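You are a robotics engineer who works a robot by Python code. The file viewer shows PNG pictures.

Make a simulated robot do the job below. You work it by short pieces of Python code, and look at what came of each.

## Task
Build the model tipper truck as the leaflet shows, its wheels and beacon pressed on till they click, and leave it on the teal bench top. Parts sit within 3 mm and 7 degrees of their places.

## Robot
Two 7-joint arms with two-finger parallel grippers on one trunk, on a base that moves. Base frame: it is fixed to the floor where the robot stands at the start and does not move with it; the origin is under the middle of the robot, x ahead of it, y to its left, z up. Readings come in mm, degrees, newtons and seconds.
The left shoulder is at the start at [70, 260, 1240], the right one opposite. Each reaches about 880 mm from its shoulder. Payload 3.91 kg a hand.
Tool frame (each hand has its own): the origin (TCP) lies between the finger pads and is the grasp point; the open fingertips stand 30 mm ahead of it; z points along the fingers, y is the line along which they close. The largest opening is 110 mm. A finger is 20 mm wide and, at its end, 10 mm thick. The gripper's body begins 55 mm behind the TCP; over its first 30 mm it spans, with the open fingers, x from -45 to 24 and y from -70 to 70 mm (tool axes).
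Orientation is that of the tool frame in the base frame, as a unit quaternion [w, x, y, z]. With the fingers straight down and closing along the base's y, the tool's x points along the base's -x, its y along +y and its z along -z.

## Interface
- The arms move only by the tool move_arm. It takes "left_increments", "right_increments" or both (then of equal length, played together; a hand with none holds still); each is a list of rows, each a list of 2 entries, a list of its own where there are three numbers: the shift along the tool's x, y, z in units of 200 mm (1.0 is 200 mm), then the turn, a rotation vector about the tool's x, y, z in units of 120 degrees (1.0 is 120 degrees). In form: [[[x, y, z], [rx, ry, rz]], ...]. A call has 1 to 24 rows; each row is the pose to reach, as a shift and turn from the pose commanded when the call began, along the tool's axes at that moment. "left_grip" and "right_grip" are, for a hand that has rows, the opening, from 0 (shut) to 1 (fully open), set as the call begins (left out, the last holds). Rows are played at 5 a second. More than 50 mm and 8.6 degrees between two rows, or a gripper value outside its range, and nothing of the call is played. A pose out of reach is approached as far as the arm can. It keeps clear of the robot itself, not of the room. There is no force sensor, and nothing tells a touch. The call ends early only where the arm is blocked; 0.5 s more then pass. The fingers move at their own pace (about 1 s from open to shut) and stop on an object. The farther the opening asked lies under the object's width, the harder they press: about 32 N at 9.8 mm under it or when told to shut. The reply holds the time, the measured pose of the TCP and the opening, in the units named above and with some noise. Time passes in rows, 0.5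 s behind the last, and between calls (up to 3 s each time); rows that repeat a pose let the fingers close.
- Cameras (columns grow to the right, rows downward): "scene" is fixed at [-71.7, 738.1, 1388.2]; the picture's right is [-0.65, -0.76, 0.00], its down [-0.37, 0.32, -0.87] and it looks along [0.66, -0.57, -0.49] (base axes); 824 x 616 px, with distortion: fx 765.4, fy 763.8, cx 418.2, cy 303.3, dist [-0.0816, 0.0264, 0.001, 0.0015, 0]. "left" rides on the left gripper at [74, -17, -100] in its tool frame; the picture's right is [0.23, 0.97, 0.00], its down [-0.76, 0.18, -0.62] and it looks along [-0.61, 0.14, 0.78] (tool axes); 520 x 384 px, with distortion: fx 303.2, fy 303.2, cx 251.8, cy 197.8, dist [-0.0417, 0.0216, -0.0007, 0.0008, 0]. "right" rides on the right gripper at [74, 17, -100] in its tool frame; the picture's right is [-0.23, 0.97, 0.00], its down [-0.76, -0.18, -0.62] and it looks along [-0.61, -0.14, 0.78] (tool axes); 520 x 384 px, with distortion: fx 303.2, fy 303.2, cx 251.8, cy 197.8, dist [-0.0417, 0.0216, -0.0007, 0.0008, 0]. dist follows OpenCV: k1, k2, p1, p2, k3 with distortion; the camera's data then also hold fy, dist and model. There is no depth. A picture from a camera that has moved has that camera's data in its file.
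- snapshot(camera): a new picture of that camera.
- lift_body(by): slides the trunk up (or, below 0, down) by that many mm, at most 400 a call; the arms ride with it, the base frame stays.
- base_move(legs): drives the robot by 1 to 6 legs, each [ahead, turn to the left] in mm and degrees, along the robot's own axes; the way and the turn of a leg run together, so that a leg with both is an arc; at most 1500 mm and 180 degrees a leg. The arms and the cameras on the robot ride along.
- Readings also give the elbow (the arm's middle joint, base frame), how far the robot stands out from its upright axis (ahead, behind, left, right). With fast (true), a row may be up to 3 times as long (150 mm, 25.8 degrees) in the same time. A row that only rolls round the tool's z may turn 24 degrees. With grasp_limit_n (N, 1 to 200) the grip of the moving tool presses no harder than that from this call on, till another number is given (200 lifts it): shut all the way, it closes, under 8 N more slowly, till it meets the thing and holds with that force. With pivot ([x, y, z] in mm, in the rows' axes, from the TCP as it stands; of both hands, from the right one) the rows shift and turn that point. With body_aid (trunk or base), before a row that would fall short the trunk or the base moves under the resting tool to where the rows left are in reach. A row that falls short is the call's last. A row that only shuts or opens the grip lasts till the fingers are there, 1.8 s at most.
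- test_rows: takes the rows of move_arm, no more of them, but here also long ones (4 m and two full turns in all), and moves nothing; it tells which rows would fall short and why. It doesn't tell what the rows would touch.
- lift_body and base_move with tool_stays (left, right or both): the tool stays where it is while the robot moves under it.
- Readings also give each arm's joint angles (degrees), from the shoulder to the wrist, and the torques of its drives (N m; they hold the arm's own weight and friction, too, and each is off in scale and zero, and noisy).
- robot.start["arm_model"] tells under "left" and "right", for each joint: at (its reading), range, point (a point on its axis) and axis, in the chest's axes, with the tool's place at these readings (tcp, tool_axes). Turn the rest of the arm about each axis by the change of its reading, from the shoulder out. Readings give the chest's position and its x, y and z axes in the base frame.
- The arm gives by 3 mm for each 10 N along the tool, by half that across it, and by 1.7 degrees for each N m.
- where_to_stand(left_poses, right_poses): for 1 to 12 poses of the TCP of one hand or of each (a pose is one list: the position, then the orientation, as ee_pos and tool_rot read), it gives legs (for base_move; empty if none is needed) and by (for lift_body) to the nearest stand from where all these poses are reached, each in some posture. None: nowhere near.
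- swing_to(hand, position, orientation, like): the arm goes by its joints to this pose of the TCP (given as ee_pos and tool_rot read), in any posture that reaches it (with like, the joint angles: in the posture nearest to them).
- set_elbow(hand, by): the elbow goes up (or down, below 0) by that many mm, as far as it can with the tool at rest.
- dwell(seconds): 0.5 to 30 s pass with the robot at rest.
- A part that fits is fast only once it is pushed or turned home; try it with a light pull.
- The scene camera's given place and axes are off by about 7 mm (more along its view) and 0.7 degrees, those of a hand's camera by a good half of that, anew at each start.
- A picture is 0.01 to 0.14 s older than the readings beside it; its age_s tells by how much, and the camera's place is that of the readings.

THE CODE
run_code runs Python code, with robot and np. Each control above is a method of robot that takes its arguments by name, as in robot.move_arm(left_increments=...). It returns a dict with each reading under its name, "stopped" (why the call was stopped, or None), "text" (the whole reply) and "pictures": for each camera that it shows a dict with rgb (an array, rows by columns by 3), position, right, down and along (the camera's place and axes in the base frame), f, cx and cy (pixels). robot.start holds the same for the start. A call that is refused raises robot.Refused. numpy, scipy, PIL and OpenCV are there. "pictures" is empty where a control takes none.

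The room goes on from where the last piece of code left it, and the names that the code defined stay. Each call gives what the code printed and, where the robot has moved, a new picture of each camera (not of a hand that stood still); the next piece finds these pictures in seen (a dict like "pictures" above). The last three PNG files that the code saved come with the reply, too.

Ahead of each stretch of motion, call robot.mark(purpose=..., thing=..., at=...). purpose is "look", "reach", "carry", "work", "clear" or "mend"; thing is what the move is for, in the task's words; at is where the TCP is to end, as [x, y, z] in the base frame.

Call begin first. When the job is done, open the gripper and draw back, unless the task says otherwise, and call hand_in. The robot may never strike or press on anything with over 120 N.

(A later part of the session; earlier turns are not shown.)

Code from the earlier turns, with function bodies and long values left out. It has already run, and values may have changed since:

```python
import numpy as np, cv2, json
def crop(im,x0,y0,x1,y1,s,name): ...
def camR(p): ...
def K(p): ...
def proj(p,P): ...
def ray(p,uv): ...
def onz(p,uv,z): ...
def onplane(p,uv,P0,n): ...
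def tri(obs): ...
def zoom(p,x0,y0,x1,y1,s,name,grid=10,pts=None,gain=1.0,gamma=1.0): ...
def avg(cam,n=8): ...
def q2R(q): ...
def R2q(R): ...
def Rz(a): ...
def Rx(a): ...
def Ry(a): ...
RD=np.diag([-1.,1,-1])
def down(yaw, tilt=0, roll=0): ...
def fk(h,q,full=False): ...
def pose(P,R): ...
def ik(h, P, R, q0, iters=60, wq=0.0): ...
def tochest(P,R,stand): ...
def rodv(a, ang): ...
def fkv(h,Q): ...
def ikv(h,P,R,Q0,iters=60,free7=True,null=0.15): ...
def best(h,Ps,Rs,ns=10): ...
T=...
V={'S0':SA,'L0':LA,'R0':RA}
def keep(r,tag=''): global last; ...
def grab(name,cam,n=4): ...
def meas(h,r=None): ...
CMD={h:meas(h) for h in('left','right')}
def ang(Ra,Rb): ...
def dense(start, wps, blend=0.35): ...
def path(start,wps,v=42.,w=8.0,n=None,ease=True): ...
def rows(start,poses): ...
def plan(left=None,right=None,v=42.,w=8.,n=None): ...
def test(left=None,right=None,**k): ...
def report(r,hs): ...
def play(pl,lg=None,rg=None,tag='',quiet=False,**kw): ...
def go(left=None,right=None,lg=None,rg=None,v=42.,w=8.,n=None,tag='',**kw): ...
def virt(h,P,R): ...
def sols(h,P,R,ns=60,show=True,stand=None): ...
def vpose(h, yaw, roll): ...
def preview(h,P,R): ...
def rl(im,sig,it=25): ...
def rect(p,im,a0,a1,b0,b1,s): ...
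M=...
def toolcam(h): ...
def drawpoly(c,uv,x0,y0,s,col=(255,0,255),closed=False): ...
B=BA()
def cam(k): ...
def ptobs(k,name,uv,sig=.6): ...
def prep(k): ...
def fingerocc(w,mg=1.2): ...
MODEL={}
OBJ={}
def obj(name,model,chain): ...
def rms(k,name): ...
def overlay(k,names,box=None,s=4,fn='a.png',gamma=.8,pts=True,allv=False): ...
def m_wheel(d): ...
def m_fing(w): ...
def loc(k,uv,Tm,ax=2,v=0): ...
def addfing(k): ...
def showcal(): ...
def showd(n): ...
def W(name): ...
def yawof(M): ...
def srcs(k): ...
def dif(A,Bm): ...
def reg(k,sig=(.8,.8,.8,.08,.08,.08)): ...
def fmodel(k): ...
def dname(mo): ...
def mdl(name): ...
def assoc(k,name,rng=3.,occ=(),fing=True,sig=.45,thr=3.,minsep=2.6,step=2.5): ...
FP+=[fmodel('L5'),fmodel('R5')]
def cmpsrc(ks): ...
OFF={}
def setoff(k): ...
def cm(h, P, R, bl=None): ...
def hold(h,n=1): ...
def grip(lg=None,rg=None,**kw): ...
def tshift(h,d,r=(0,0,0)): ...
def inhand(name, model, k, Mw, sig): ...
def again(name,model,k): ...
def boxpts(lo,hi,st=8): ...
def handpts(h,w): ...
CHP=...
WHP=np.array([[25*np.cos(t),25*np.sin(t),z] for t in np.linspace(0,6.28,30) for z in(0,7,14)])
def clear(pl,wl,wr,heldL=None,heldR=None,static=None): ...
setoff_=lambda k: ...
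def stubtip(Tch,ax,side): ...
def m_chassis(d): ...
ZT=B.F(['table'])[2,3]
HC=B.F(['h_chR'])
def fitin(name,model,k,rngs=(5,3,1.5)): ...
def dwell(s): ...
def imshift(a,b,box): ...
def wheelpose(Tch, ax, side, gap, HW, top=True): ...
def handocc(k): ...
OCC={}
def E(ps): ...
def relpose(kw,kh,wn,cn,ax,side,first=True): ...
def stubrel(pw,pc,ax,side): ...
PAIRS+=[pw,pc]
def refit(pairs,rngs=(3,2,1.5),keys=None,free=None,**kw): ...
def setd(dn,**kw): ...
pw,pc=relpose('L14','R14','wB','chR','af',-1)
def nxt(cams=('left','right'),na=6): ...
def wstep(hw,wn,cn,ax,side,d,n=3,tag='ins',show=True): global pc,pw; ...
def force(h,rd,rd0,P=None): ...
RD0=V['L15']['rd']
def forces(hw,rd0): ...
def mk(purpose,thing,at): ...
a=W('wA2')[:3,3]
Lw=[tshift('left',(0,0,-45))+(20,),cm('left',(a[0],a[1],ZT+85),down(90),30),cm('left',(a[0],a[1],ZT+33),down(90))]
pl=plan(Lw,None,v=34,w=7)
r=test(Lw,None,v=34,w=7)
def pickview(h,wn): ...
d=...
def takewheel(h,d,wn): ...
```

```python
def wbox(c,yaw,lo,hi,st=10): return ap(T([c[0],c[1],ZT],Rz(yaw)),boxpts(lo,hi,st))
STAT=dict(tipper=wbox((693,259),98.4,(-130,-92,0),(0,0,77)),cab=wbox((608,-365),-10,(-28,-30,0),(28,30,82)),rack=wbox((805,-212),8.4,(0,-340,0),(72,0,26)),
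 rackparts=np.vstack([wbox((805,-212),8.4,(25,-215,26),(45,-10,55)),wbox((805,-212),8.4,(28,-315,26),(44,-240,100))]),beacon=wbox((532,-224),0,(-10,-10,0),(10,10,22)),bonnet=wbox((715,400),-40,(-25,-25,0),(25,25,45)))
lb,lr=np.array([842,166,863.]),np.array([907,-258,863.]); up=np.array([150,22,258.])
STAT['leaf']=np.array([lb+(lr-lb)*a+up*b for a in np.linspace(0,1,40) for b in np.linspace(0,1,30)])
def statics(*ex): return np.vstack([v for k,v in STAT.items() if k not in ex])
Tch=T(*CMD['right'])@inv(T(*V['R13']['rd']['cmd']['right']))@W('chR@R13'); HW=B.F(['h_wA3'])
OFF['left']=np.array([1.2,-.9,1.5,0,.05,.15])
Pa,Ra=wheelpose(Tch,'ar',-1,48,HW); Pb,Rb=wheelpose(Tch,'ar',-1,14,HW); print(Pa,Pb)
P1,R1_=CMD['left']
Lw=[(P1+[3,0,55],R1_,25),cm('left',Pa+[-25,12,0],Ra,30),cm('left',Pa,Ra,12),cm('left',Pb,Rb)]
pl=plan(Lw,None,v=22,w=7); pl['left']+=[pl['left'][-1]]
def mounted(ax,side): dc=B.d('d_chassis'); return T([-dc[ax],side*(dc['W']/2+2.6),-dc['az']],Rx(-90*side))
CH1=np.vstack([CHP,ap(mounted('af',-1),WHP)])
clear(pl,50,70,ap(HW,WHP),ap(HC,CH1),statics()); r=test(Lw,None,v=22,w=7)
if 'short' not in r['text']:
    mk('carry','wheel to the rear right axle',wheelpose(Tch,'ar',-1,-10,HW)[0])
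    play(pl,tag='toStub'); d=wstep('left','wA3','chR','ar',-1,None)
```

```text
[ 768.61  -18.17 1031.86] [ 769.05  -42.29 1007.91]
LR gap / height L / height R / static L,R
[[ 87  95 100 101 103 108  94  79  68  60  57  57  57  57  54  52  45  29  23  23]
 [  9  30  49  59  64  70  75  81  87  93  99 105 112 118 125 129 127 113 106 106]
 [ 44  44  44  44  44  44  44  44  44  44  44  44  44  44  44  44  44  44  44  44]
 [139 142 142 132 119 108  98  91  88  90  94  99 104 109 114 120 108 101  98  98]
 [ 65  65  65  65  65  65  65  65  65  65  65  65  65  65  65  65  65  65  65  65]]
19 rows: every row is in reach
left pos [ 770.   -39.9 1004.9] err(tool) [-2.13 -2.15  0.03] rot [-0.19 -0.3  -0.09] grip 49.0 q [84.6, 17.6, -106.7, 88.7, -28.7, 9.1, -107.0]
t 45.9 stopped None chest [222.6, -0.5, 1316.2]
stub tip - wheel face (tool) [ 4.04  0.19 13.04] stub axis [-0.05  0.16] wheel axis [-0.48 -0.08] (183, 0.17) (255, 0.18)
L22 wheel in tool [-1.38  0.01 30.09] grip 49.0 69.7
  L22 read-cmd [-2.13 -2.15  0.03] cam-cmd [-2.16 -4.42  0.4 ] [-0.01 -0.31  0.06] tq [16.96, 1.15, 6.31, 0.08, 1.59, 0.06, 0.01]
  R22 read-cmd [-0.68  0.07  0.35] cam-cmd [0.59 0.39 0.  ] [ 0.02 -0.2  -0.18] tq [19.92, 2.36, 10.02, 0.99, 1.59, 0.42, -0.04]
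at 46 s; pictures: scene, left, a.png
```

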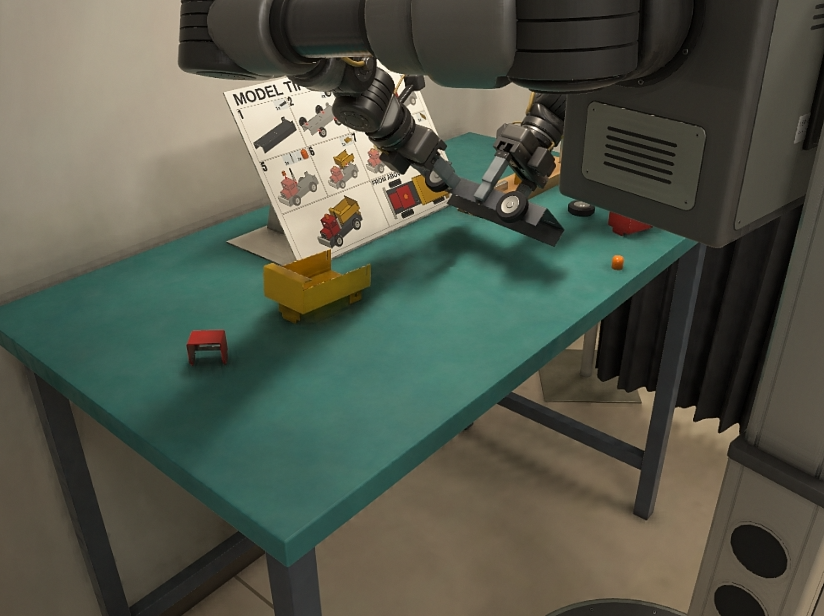

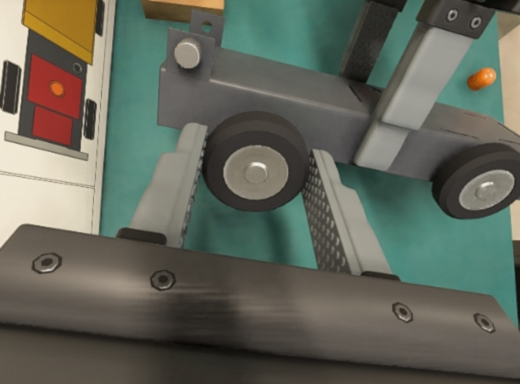

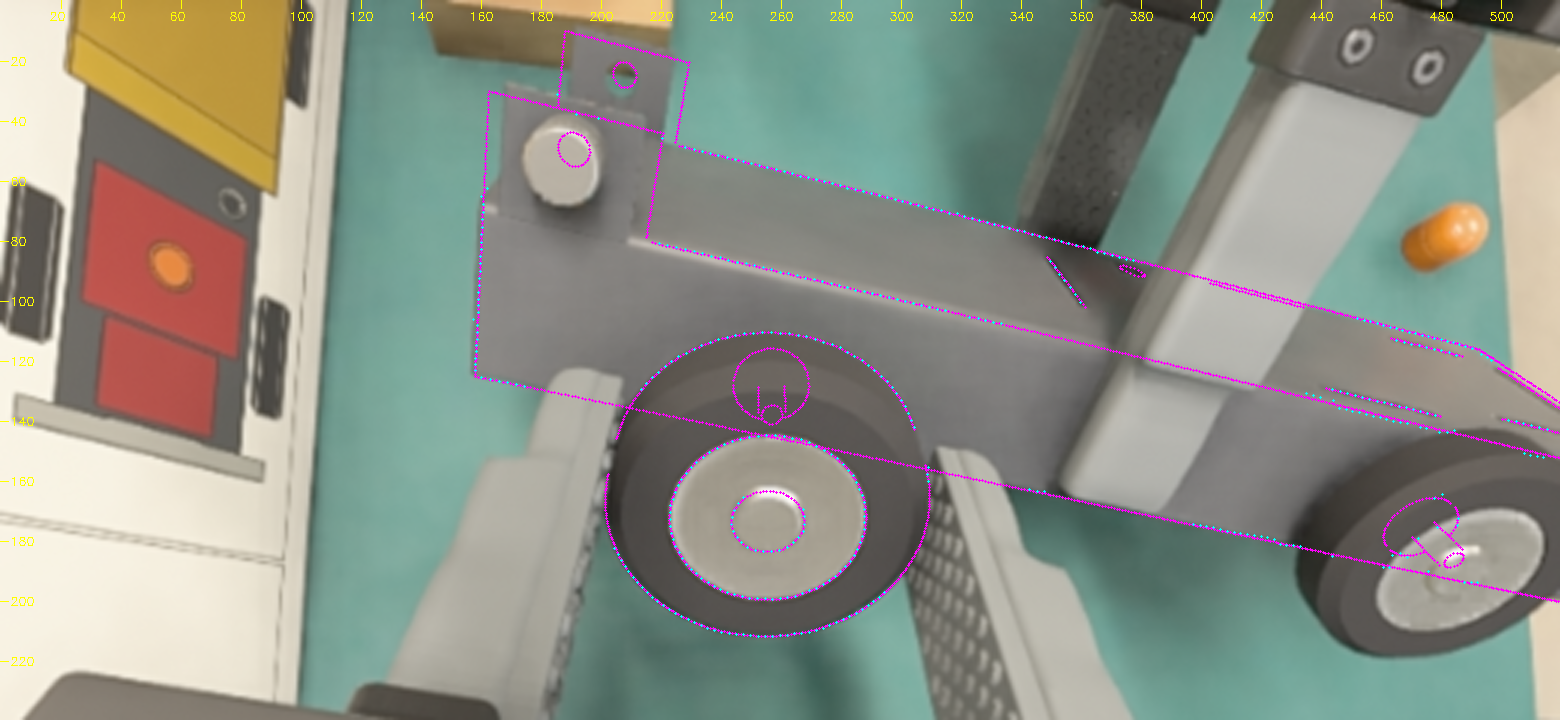

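```python
def m_chassis(d):
    m=M(); L,w,H,rb=d['L'],d['W']/2,d['H'],d['rb']; a,b,lh=-d['hx']-d['lw']/2,-d['hx']+d['lw']/2,d['lh']; c=rb*.62
    m.face([(0,w-c,0),(0,-w+c,0),(-L,-w+c,0),(-L,w-c,0)]); m.line((0,w-rb,0),(0,-w+rb,0),w=.7); m.line((-L,w-rb,0),(-L,-w+rb,0),w=.7)
    for s in(1,-1):
        y=s*w; m.face([(0,y,-c),(0,y,-H),(-L,y,-H),(-L,y,-c)]); m.face([(0,y,-c),(0,y-s*c,0),(-L,y-s*c,0),(-L,y,-c)]); yl=s*(w-.6); m.face([(a,yl,-c),(a,yl,lh),(b,yl,lh),(b,yl,-c)])
        m.bend((0,s*(w-rb),-rb),(b+1,s*(w-rb),-rb),0,rb,(0,s,1)); m.line((0,y,-rb),(0,y,-H),w=.7); m.line((0,y,-H),(-L,y,-H),w=.5); m.line((-L,y,-H),(-L,y,-rb),w=.7); m.poly([(a,yl,1),(a,yl,lh),(b,yl,lh),(b,yl,1)],closed=False,face=False,w=.6)
        for ax in(d['af'],d['ar']):
            z=-d['az']; m.cyl((-ax,s*(w+d['kt']+.5),z),(-ax,s*(w+d['sl']-1),z),1,d['sr'],w=.35); m.circ((-ax,s*(w+d['sl']),z),1,d['sr']*.75,'x')
            m.circ((-ax,s*(w+d['kt']),z),1,d['kr'],sel='far',w=1.3); m.circ((-ax,s*(w+d['kt']*.5),z),1,d['kr'],sel='near',w=.6)
        m.line((-d['n0'],s*d['ny'],0),(-d['n1'],s*d['ny'],0),'r',.6); m.line((-d['c0'],s*d['cy'],0),(-d['c1'],s*d['cy'],0),'r',.6)
    m.circ((-d['hx'],w-.6,d['hz']),1,d['hr'],w=.5); m.cyl((-d['hx'],-w,d['hz']),(-d['hx'],-w-d['ul'],d['hz']),1,d['ur'],w=.5); m.circ((-d['hx'],-w-d['ul'],d['hz']),1,d['ur'],sel='far',w=.5)
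    m.line((-d['bx'],d['bh'],0),(-d['bx'],-d['bh'],0),'r',.6); m.line((-d['tx'],d['th'],0),(-d['tx'],-d['th'],0),'r',.6); m.circ((-d['ex'],d['ey'],0),2,3,'x')
    return m
MODEL['chassis']=m_chassis
def adddims(dn,**kw):
    for a,(v,s_) in kw.items():
        B.names[dn].append(a); B.x[dn]=np.r_[B.x[dn],v]; B.mu[dn]=np.r_[B.mu[dn],v]; B.sg[dn]=np.r_[B.sg[dn],s_]
    for k in[k for k in B.obs if k[0]=='e' and dname(OBJ[k[2]][0])==dn]: B.obs.pop(k)
Mx=W(pc[1])
print(loc('L22',[(168.5,27),(214,38),(209,76)],Mx,1,-34.4),loc('L22',[(207,25.5),(190.5,8.5),(224,17)],Mx,1,34.4),loc('L22',[(186.5,56)],Mx,1,-42))
adddims('d_chassis',hr=(3.2,.5),ul=(7,1.5),ur=(5.7,1)); setd('d_chassis',lw=(22,2),lh=(19.5,2),hx=(226,1.5),hz=(10,1.5))
def addmw(name,ax,side): B.frame('mw_'+name,mounted(ax,side),[.3,.3,.6,.5,.5,0])
def mw(name,chname): obj(name+'/'+chname,'wheel',OBJ[chname][1]+['mw_'+name]); return name+'/'+chname
addmw('FR','af',-1); w1=mw('FR',pc[1]); OCC[pc]=OCC[pc]+[w1]
PAIRS+=[pw,pc,('L22',w1)]; OCC['L22',w1]=[handocc('R22')]
refit(PAIRS+FP,(2.5,1.5)); showd('d_chassis'); print(B.x['mw_FR']); d=stubrel(pw,pc,'ar',-1); showcal()
overlay('L22',[pw[1],pc[1],w1],(140,0,520,240),4,'a.png',gamma=.7); overlay('R22',[pw[1],pc[1]],(0,0,200,200),5,'b.png',gamma=.6,pts=False,allv=True)
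```

```text
[[-237.15  -34.4    18.17]
 [-216.11  -34.4    18.22]
 [-215.88  -34.4     0.51]] [[-226.35   34.4    10.42]
 [-238.     34.4    17.7 ]
 [-216.3    34.4    17.74]] [-226.76  -42.      9.56]
d_chassis {'L': '240.12(0.34)', 'W': '69.92(0.17)', 'H': '31.71(0.10)', 'rb': '3.04(0.28)', 'lw': '22.03(0.16)', 'lh': '19.83(0.26)', 'af': '47.64(0.27)', 'ar': '186.10(0.32)', 'az': '20.62(0.13)', 'sr': '2.40(0.08)', 'kt': '2.08(0.21)', 'kr': '6.88(0.09)', 'ny': '21.08(0.12)', 'cy': '28.91(0.08)', 'bx': '4.40(0.20)', 'tx': '126.49(0.24)', 'hx': '226.15(0.32)', 'hz': '10.10(0.24)', 'hr': '3.27(0.21)', 'ul': '7.14(0.90)', 'ur': '5.81(0.17)'}
[-0.07 -0.46  0.14  0.03 -0.62  0.  ]
stub tip - wheel face (tool) [ 3.71 -0.14 13.95] stub axis [0.   0.17] wheel axis [-0.07 -0.14] (183, 0.13) (288, 0.18)
m_left [-3.   -1.    0.63 -0.13  0.35 -0.06] [0.2  0.38 0.42 0.07 0.06 0.04]
m_right [-0.11 -1.05  7.29 -0.22 -0.04 -0.04] [0.18 0.35 0.42 0.07 0.07 0.04]
m_scene [  6.19  -4.17 -10.82   0.3    0.39   0.34] [1.32 1.25 2.04 0.07 0.07 0.07]
table [ 0.    0.   -2.4   0.01 -0.01  0.  ] [0.   0.   0.55 0.03 0.03 0.  ]
at 46 s; pictures: a.png, b.png
```

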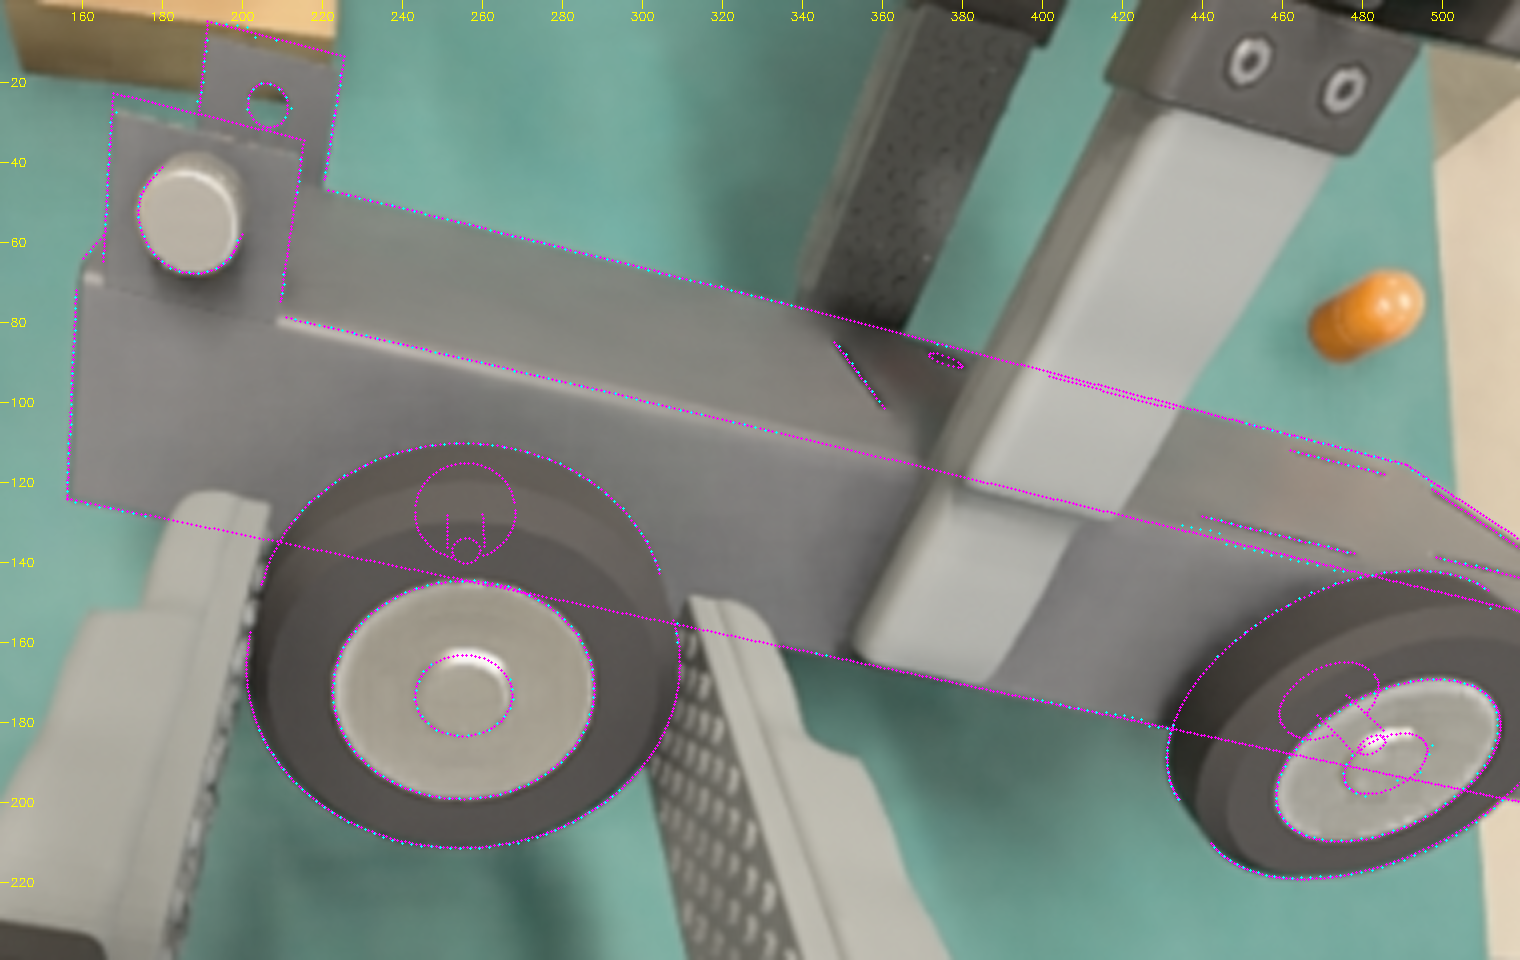

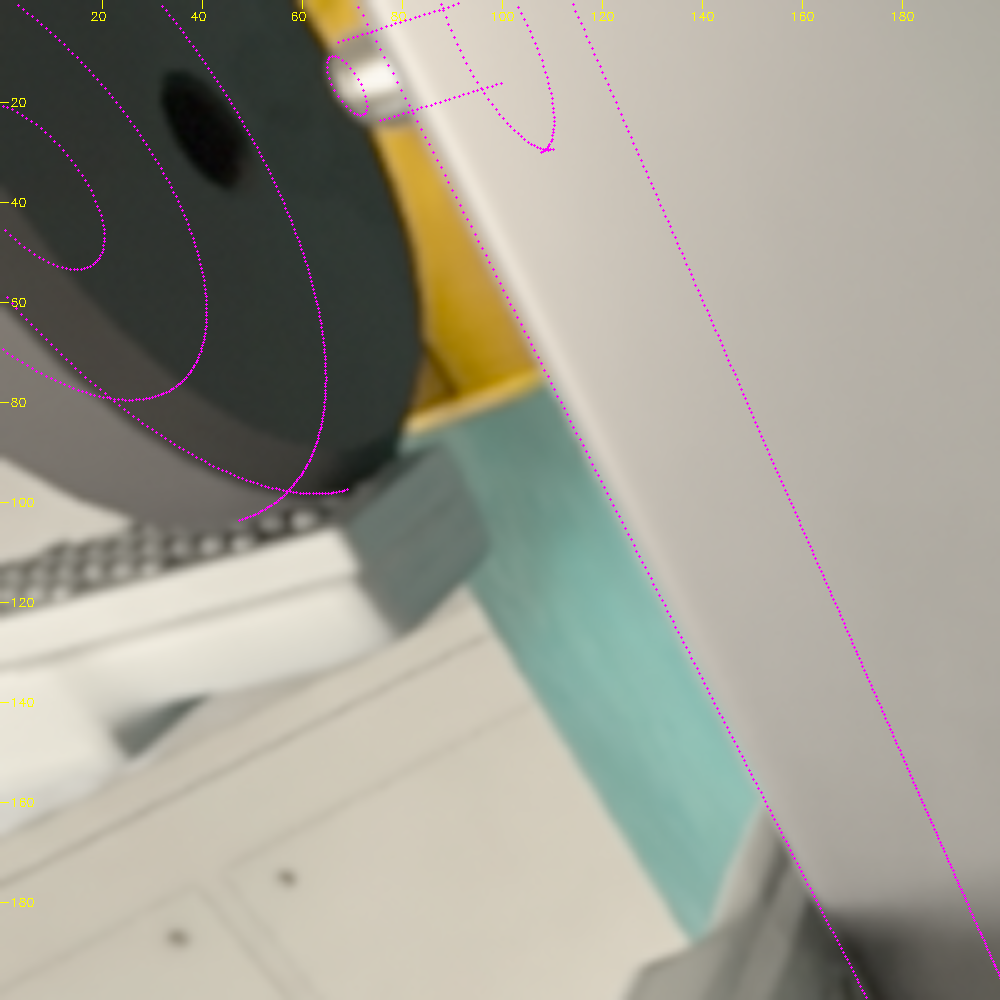

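```python
print(proj(cam('R22'),W(pw[1])[:3,3]))
mk('work','press the wheel onto the rear right axle',wheelpose(W(pc[1]),'ar',-1,-10,HW)[0])
d=wstep('left','wA3','chR','ar',-1,(d[0]-.5,d[1]-.1,d[2]-2.5),n=3)
overlay(pc[1].split('@')[1],[pc[1]],(0,0,120,100),6,'b.png',gamma=.45,pts=False); print(proj(cam(pc[1].split('@')[1]),W(pw[1])[:3,3]))
```

```text
[[40.21 26.32]]
stub tip - wheel face (tool) [-0.29 -0.    2.14] stub axis [0.01 0.15] wheel axis [-0.39 -0.12] (183, 0.16) (304, 0.19)
L23 wheel in tool [-1.27 -0.01 30.05] grip 49.0 69.7
  L23 read-cmd [-0.5  -1.69  0.26] cam-cmd [-0.7  -2.25 -0.56] [-0.04 -0.39 -0.  ] tq [17.78, 0.11, 6.62, -0.05, 1.44, 0.08, -0.02]
  R23 read-cmd [-0.68  0.07  0.35] cam-cmd [0.66 0.39 0.08] [ 0.02 -0.2  -0.18] tq [20.07, 2.19, 10.11, 0.88, 1.63, 0.44, -0.06]
[[63.13 18.6 ]]
at 47 s; pictures: scene, left, a.png, b.png
```

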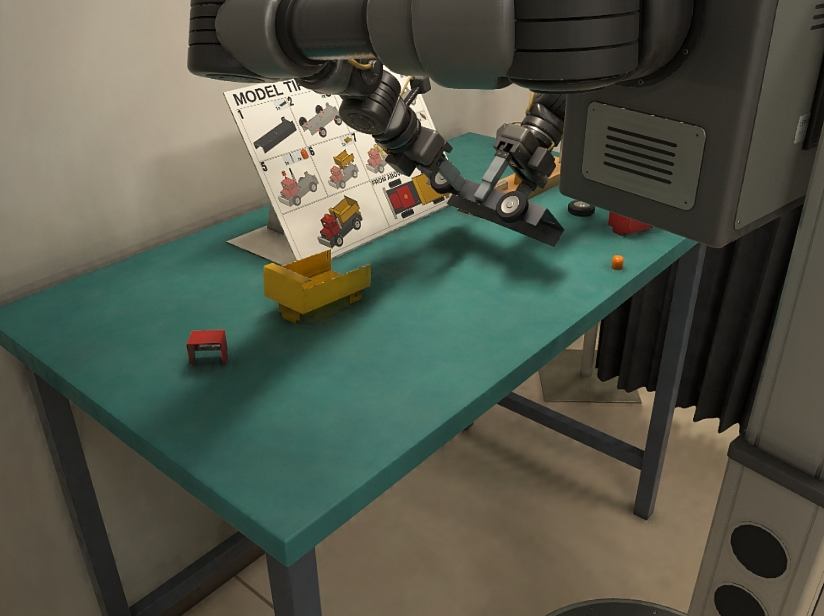

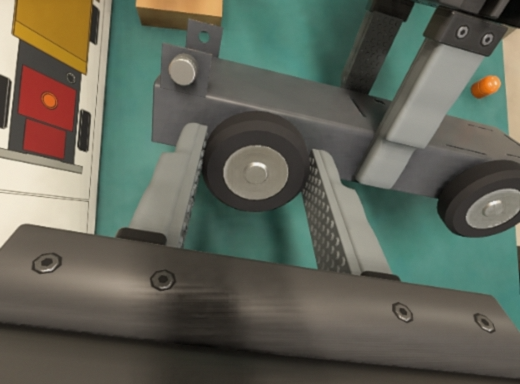

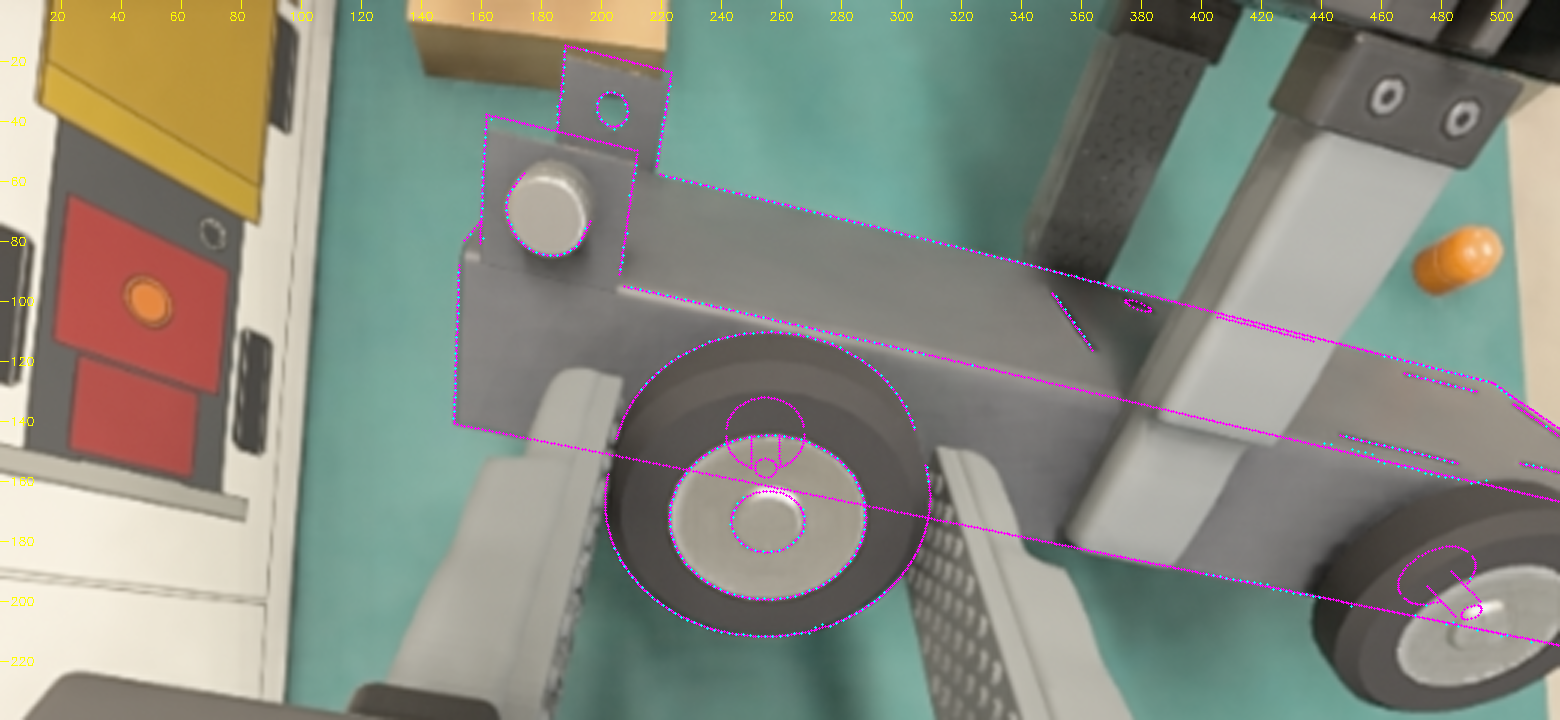

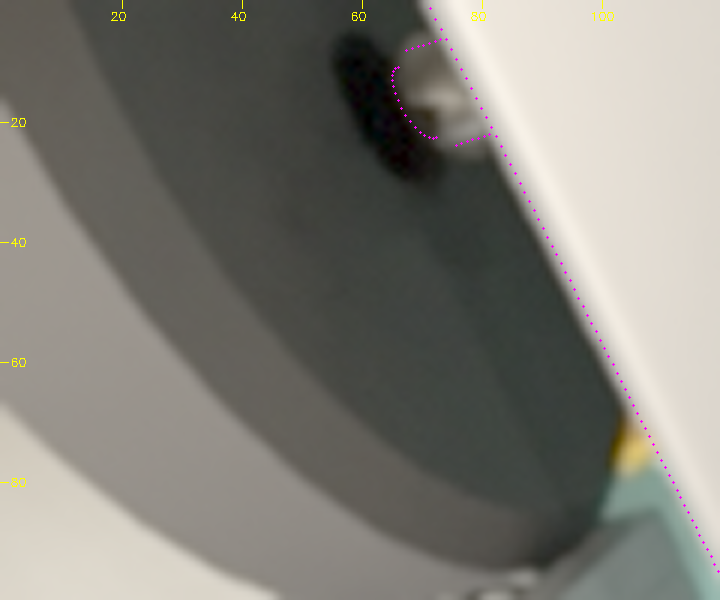

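```python
def presswheel(hw,wn,cn,ax,side,d,name):
    rd0=dict(last)
    d=wstep(hw,wn,cn,ax,side,(d[0]-.4,d[1]-.1,d[2]+8),n=4,show=False); forces(hw,rd0)
    if d[2]>-5: print('BLOCKED'); return d
    trav=d[2]+10.4
    d=wstep(hw,wn,cn,ax,side,(0,0,trav+14.5),n=6,show=False); forces(hw,rd0)
    if d[2]>-9.3: print('NOT HOME'); return d
    mk('work','light pull to check the '+name,meas(hw)[0]-CMD[hw][1][:,2]*10)
    d=wstep(hw,wn,cn,ax,side,(0,0,-21),n=5); forces(hw,rd0); return d
d=presswheel('left','wA3','chR','ar',-1,d,'rear right wheel')
```

```text
stub tip - wheel face (tool) [ 0.34 -0.49 -7.45] stub axis [-0.01  0.11] wheel axis [-0.43 -0.09] (180, 0.15) (289, 0.21)
L24 wheel in tool [-1.34  0.01 30.14] grip 49.0 69.7
  L24 read-cmd [ 0.23 -1.47  0.38] cam-cmd [-0.05 -1.39  0.52] [-0.13 -0.27 -0.06] tq [17.12, 0.02, 6.47, 0.04, 1.62, -0.01, 0.05]
  R24 read-cmd [-0.61  0.17  0.28] cam-cmd [0.64 0.46 0.04] [ 0.01 -0.22 -0.16] tq [20.3, 2.06, 10.22, 1.02, 1.66, 0.41, -0.04]
  F left [ 0.28 -0.51  1.9 ]
  F right [-0.05 -0.12 -0.12]
stub tip - wheel face (tool) [  0.53  -0.02 -10.57] stub axis [0.85 1.03] wheel axis [0.29 0.23] (176, 0.2) (286, 0.24)
L25 wheel in tool [-1.24 -0.01 29.69] grip 49.0 69.7
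  L25 read-cmd [-0.66 -1.62 -4.34] cam-cmd [-0.91 -2.75 -4.34] [-0.8  -0.3  -0.07] tq [14.68, -4.42, 6.44, 0.82, 2.32, -0.19, 0.07]
  R25 read-cmd [0.78 1.14 6.92] cam-cmd [1.24 0.34 6.77] [-1.33  0.75 -0.  ] tq [24.03, -4.26, 15.13, 4.53, 4.58, 1.82, -0.53]
  F left [ 2.37 -1.67 13.35]
  F right [ -3.54  -1.15 -11.92]
stub tip - wheel face (tool) [  0.67   0.03 -10.27] stub axis [-0.66  0.19] wheel axis [-0.93  0.05] (184, 0.16) (297, 0.22)
L26 wheel in tool [-1.34 -0.03 29.78] grip 48.9 69.5
  L26 read-cmd [-0.75 -1.07  3.22] cam-cmd [-1.52 -1.08  0.74] [ 0.49 -0.24 -0.08] tq [19.12, 2.59, 7.21, 1.16, 1.59, 0.7, 0.09]
  R26 read-cmd [ 0.26  0.6  -4.81] cam-cmd [ 1.57 -0.55 -1.8 ] [ 0.74 -0.69 -0.21] tq [18.28, 4.47, 7.44, -1.59, 0.16, -0.57, 0.19]
  F left [ 0.88  2.75 -7.85]
  F right [-1.22 -1.53  6.19]
at 51 s; pictures: scene, left, a.png
```

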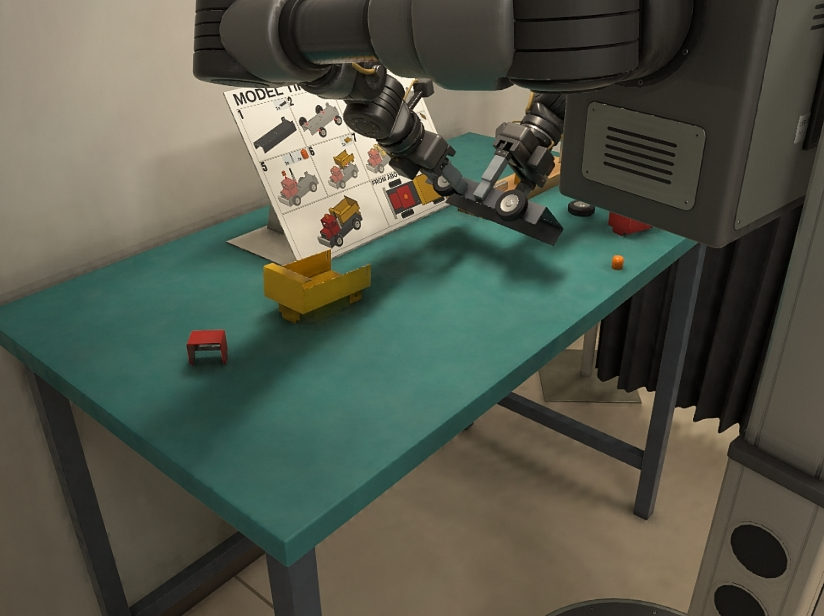

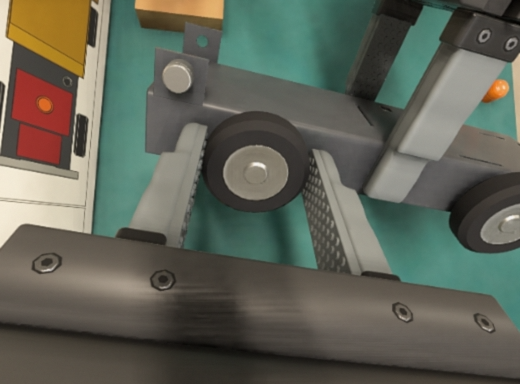

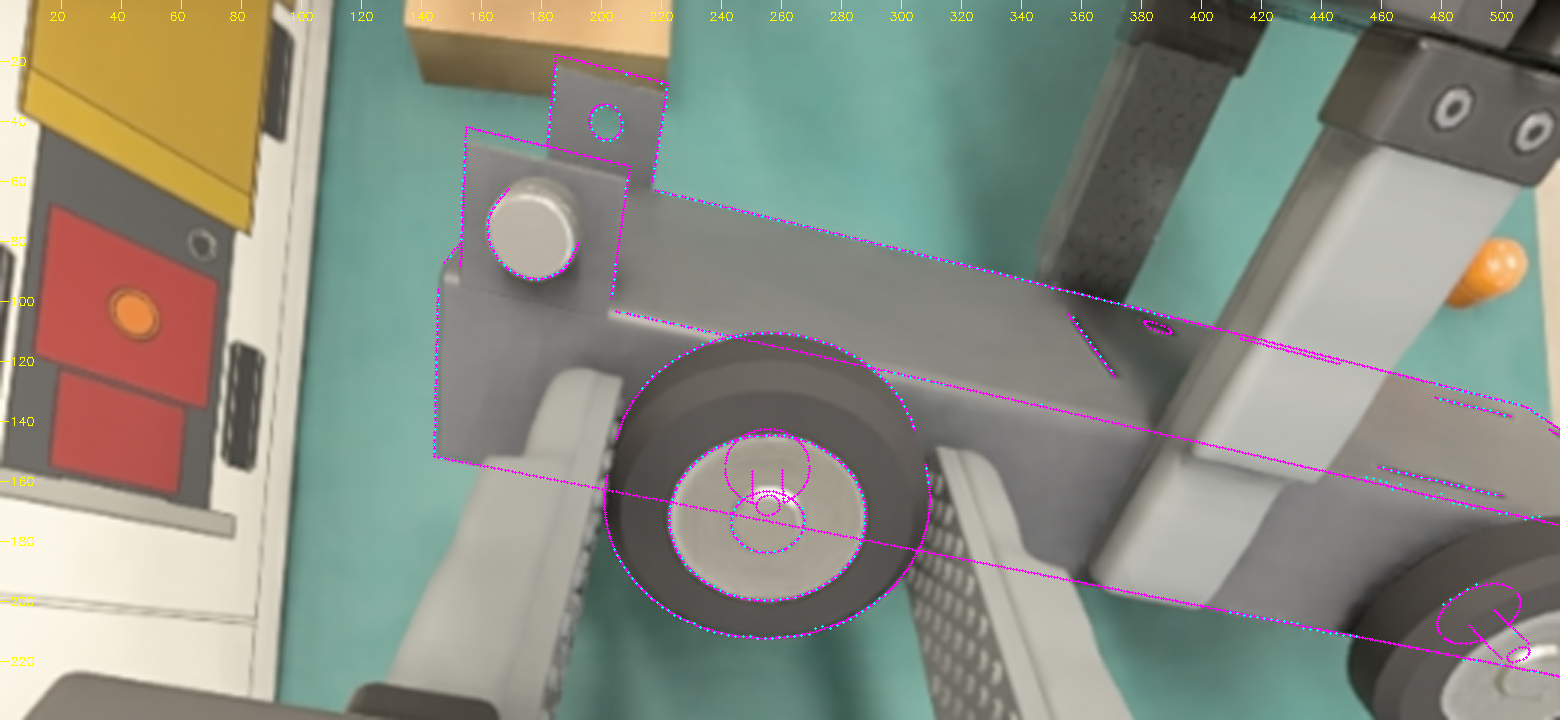

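```python
PAIRS+=[('L26','wA3@L26'),('L26','chR@R26'),('L19','wB@L19'),('L19','chR@R19')]
ZT=B.F(['table'])[2,3]; dc=B.d('d_chassis'); HC=B.F(['h_chR']); print(HC)
CH2=np.vstack([CH1,ap(mounted('ar',-1),WHP)])
phi=np.degrees(np.arctan2(dc['az']+24.9-dc['H'],35+37.6+1.9)); print(phi)
Rs=Rx(phi)@Rz(180); Tset=T([0,0,0],Rs); e=ap(Tset,[-119.5,35,-dc['H']]); g=ap(Tset,[-119.5,0,0])
Tset[:3,3]=[680-g[0],20-g[1],ZT-e[2]]; TRs=Tset@inv(HC); print(TRs[:3,3])
OFF['right']=np.array([0,0,.5,0,0,0])
mk('clear','rear right wheel',meas('left')[0]-CMD['left'][1][:,2]*40)
play({'left':[tshift('left',(0,0,4)),tshift('left',(0,0,4))]},lg=68,tag='open',quiet=True)
Lw=[tshift('left',(0,0,-50))+(20,),((690,175,1040),vpose('left',180,0))]
Rw=[(CMD['right'][0]+[0,4,0],CMD['right'][1],3),cm('right',TRs[:3,3]+[0,0,35],TRs[:3,:3],18),cm('right',TRs[:3,3]+[0,0,4],TRs[:3,:3])]
pL=path(CMD['left'],Lw,30,8); pR=[CMD['right']]*4+path(CMD['right'],Rw[1:],18,5); n=max(len(pL),len(pR))+1
pl={'left':pL+[pL[-1]]*(n-len(pL)),'right':pR+[pR[-1]]*(n-len(pR))}
clear(pl,68,70,None,ap(HC,CH2),statics())
def testpl(pl):
    r=robot.test_rows(**{h+'_increments':rows(CMD[h],p[:24]) for h,p in pl.items()}); print(len(next(iter(pl.values()))),'rows:',r['text']); return 'short' not in r['text']
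testpl(pl); sols('left',TRs[:3,3],TRs[:3,:3])
```

```text
[[  -1.      0.01   -0.   -116.1 ]
 [   0.01    1.     -0.      0.78]
 [   0.     -0.     -1.      3.77]
 [   0.      0.      0.      1.  ]]
10.508323719531255
[676.61  19.31 901.69]
LR gap / height L / height R / static L,R
[[  9  34  51  62  65  62  61  59  50  42  35  30  31  49  58  58]
 [115 134 137 136 135 135 135 135 136 137 139 142 145 148 149 149]
 [ 44  44  44  44  43  41  40  39  38  38  37  36  28  11   3   3]
 [ 98 107 119 112 107 101  83  69  61  60  62  64  67  71  72  72]
 [ 65  65  65  65  73  75  75  75  74  74  75  69  57  55  55  55]]
16 rows: every row is in reach
     [  87.   -9. -119.   85.  -72.    1.    4.] m 12 elbow [ 660.  175. 1276.]
at 52 s; pictures: scene, left
```

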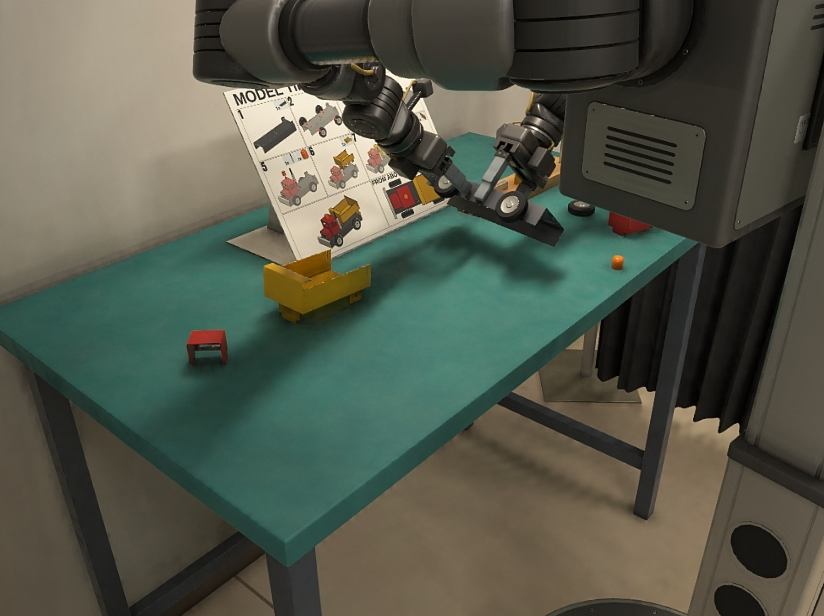

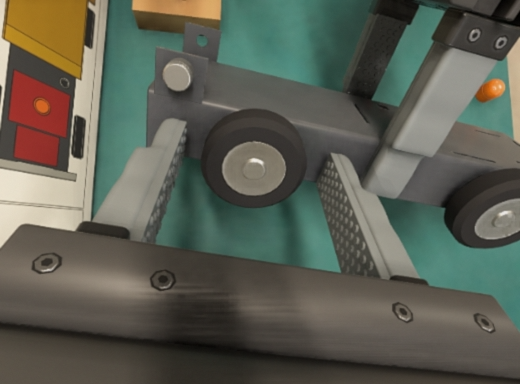

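```python
Lw=[tshift('left',(0,0,-50))+(20,),((690,195,1040),vpose('left',180,0))]
Rw=[cm('right',TRs[:3,3]+[0,0,35],TRs[:3,:3],18),cm('right',TRs[:3,3]+[0,0,4],TRs[:3,:3])]
pL=path(CMD['left'],Lw,30,8); pR=[CMD['right']]*4+path(CMD['right'],Rw,18,5)+[cm('right',TRs[:3,3]+[0,0,z],TRs[:3,:3]) for z in(1.5,-.5)]; n=max(len(pL),len(pR))
pl={'left':pL+[pL[-1]]*(n-len(pL)),'right':pR+[pR[-1]]*(n-len(pR))}
clear(pl,68,70,None,ap(HC,CH2),statics())
if testpl(pl):
    mk('carry','chassis to the bench, to change hands',TRs[:3,3]); play(pl,tag='setdown'); i=nxt(('left','right','scene')); print(last['right_joint torques'])
    k='R%d'%i; again('chR','chassis',k); Mx=W('chR@'+k); print(ap(Mx,[[0,35,-31.7],[-240,35,-31.7],[-47.6,-39.5,-45.5],[-186,-39.5,-45.5]])[:,2]-ZT)
    overlay('S%d'%i,['chR@'+k],(380,200,600,340),6,'a.png',pts=False)
```

```text
LR gap / height L / height R / static L,R
[[  9  35  52  64  69  68  68  68  61  55  50  46  49  68  78  78  79]
 [115 134 138 136 135 135 135 135 136 137 139 142 145 148 149 149 149]
 [ 44  44  44  44  43  41  40  39  38  38  37  36  28  11   3   1  -1]
 [ 98 107 118 111 106  96  78  64  59  60  62  64  67  71  72  72  72]
 [ 65  65  65  65  73  75  75  75  74  74  75  69  57  55  55  55  55]]
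17 rows: every row is in reach
left pos [ 692.4  194.9 1041.3] err(tool) [ 2.4  0.1 -1.3] rot [-0.11  0.11 -0.11] grip 67.9 q [103.4, 27.7, -113.2, 115.2, -69.8, 3.7, -4.0]
right pos [677.1  19.1 901.6] err(tool) [ 0.49  0.04 -0.93] rot [ 0.16  0.21 -0.18] grip 69.5 q [82.3, 2.0, -112.4, 91.4, -56.7, -8.0, -2.3]
t 55.7 stopped None chest [221.9, 0.2, 1318.6]
[21.01, 0.61, 8.5, -0.58, 0.2, 0.1, 0.0]
[-0.78  0.08 -0.38  0.12]
at 56 s; pictures: scene, right, left, a.png
```

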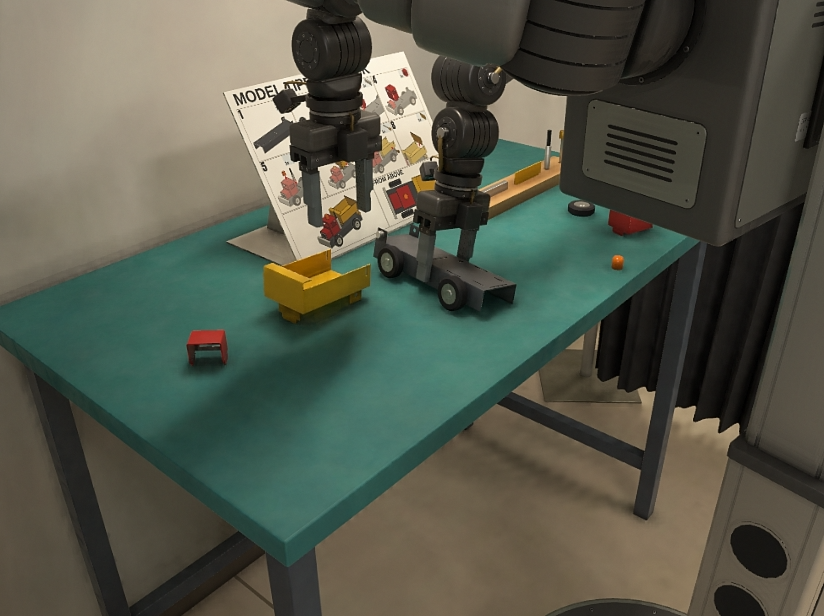

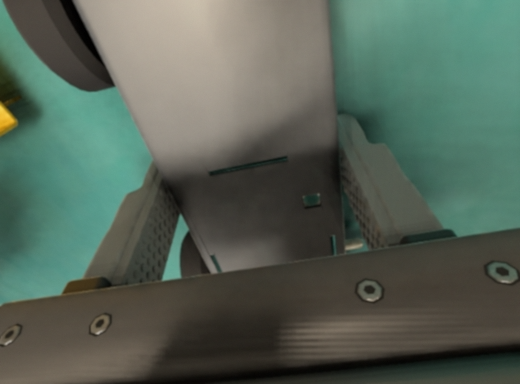

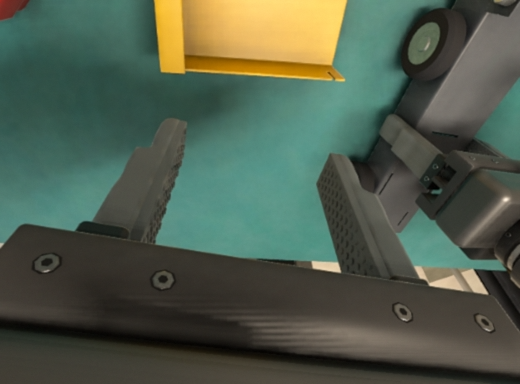

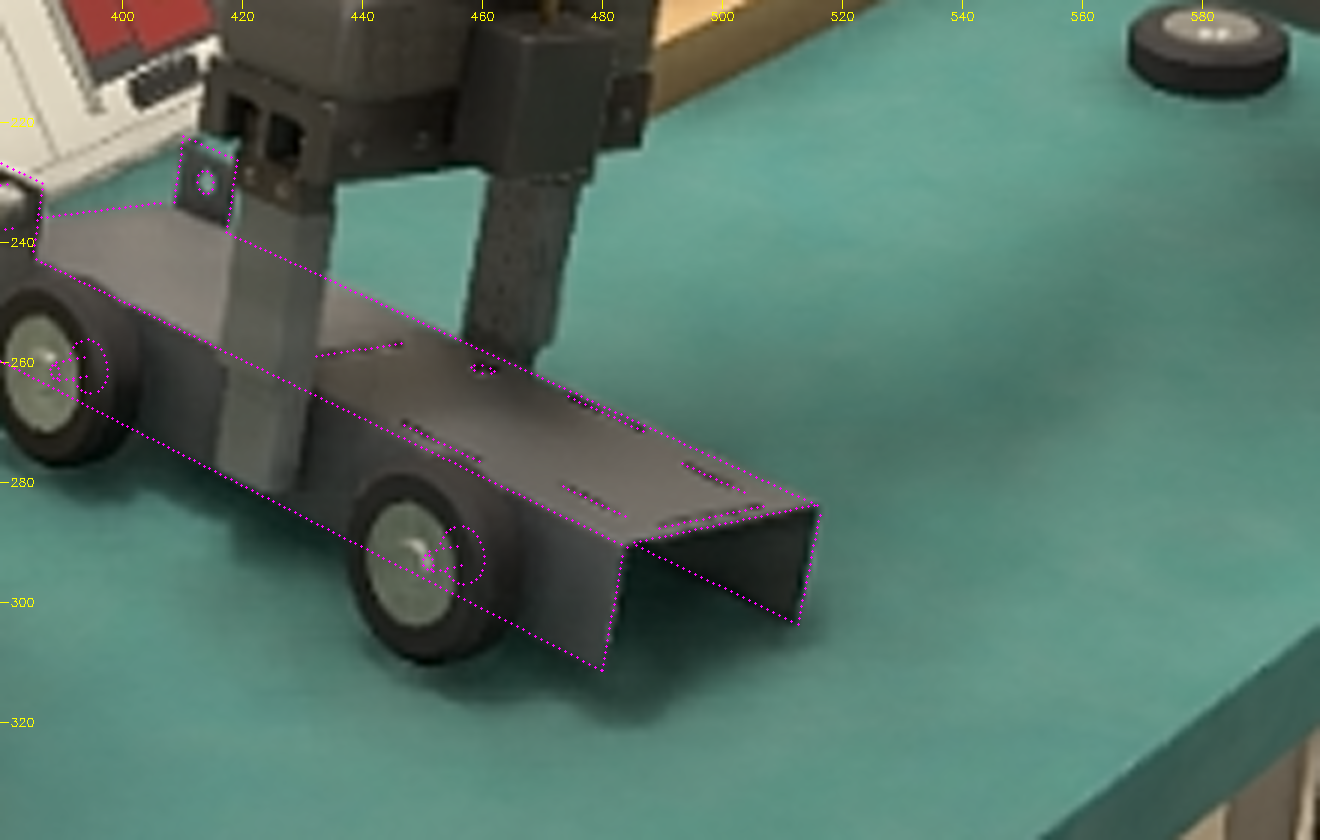

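```python
kR=k; B.frame('ch1',W('chR@'+kR),[2,2,1,.7,.3,.7]); obj('ch1','chassis',['ch1'])
mk('clear','chassis',meas('right')[0]-CMD['right'][1][:,2]*60)
play({'right':hold('right',1)},rg=84,tag='open',quiet=True)
c=W('wC')[:3,3]; OFF['right']=np.array([0,0,.5,0,0,0]); OFF['left']=np.array([2,0,1,0,.1,0])
TLg=W('ch1')@T([-117,0,4.5],RD@Rz(0)); print(TLg)
Rw=[tshift('right',(0,0,-70))+(25,),cm('right',(c[0],c[1]+25,ZT+115),down(265),35),cm('right',(c[0],c[1],ZT+34),down(270))]
Lw=[cm('left',ap(TLg,[0,0,-75]),TLg[:3,:3],28),cm('left',ap(TLg,[0,0,-7]),TLg[:3,:3])]
pR=path(CMD['right'],Rw,32,8); pL=[CMD['left']]*5+path(CMD['left'],Lw,26,5); n=max(len(pL),len(pR))+1
pl={'left':pL+[pL[-1]]*(n-len(pL)),'right':pR+[pR[-1]]*(n-len(pR))}
STAT['truck']=ap(W('ch1'),CH2)
clear(pl,88,84,None,None,statics())
testpl(pl)
```

```text
[[  1.     0.     0.   678.06]
 [  0.    -0.98   0.19  18.79]
 [  0.    -0.19  -0.98 902.29]
 [  0.     0.     0.     1.  ]]
LR gap / height L / height R / static L,R
[[ 67  67  82 110 138 153 159 165 170 166 162 160 161 169 183 196 201 201]
 [149 149 149 149 149 145 136 127 118 109 100  92  83  65  42  18   8   8]
 [ 17  48  69  71  72  74  75  76  78  79  80  82  83  73  46  17   4   4]
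 [ 72  72  72  72  72  68  62  56  50  46  42  44  52  39  18  10  10  10]
 [  8  22  45  51  57  65  86  86  79  77  76  68  35  24  20  21  12  12]]
18 rows: every row is in reach
at 57 s; pictures: scene, right
```

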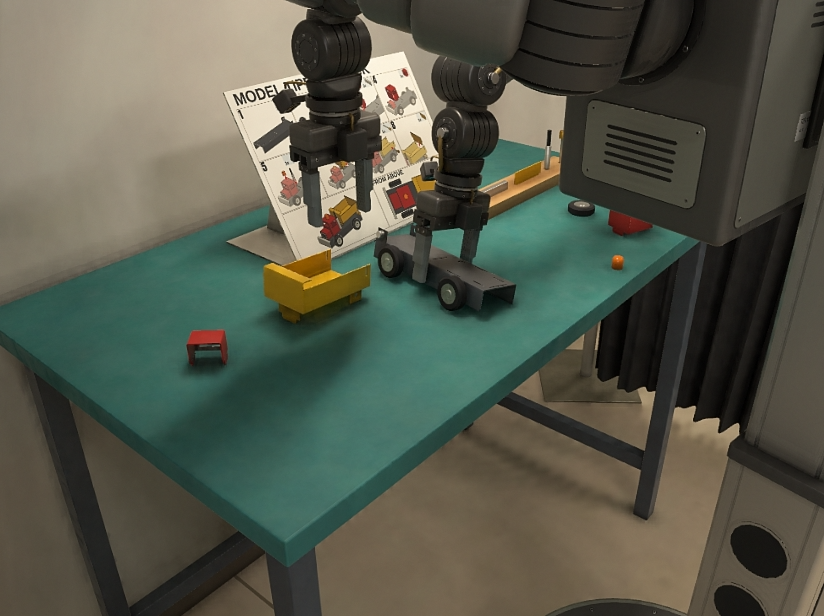

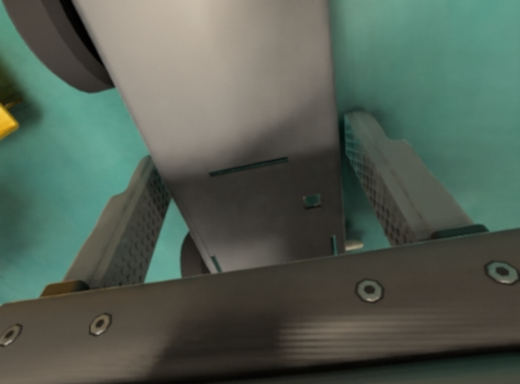

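```python
mk('reach','chassis (left hand) and third wheel (right hand)',(c[0],c[1],ZT+30.5))
play(pl,lg=88,tag='swap'); d=pickview('right','wC')
i=nxt(('left','scene')); k='L%d'%i; addmw('RR','ar',-1)
ps=[(k,'ch1'),('S%d'%i,'ch1')]; OCC[ps[0]]=[mw('FR','ch1'),mw('RR','ch1')]; OCC[ps[1]]=OCC[ps[0]]+[handocc(k)]
refit(ps,(6,3,1.5),keys=E(ps),free=['ch1','v_'+k]); print(B.x['ch1'],[rms(*p) for p in ps],setoff(k))
dg=to6(inv(B.F(['v_'+k]))@W('ch1')@T([-117,0,4.5],RD)); print('grasp in tool',dg)
overlay(k,['ch1'],(0,0,520,300),3,'b.png')
```

```text
left pos [677.5  17.1 907.1] err(tool) [1.46 0.6  0.99] rot [ 0.24 -0.06 -0.09] grip 88.1 q [88.9, -10.0, -121.6, 85.4, -69.5, 2.2, 6.1]
right pos [ 718.  -371.4  894.5] err(tool) [-1.39 -1.6  -0.4 ] rot [ 0.08  0.08 -0.  ] grip 83.6 q [89.3, 44.3, -123.7, 95.0, -56.0, -3.2, -130.1]
t 60.5 stopped None chest [221.8, -0.2, 1311.9]
wheel in tool [ 1.56  0.83 33.84] (231, 0.19) off [-0.54 -1.55  0.44  0.09  0.16 -0.07]
[ 0.29 -0.73 -0.11 -0.4   0.09 -0.51] [(167, 0.23), (110, 0.38)] [ 0.97  0.12 -0.28  0.26  0.07  0.07]
grasp in tool [0.73 0.25 5.65 0.14 0.08 0.58]
at 61 s; pictures: scene, right, left, a.png, b.png
```

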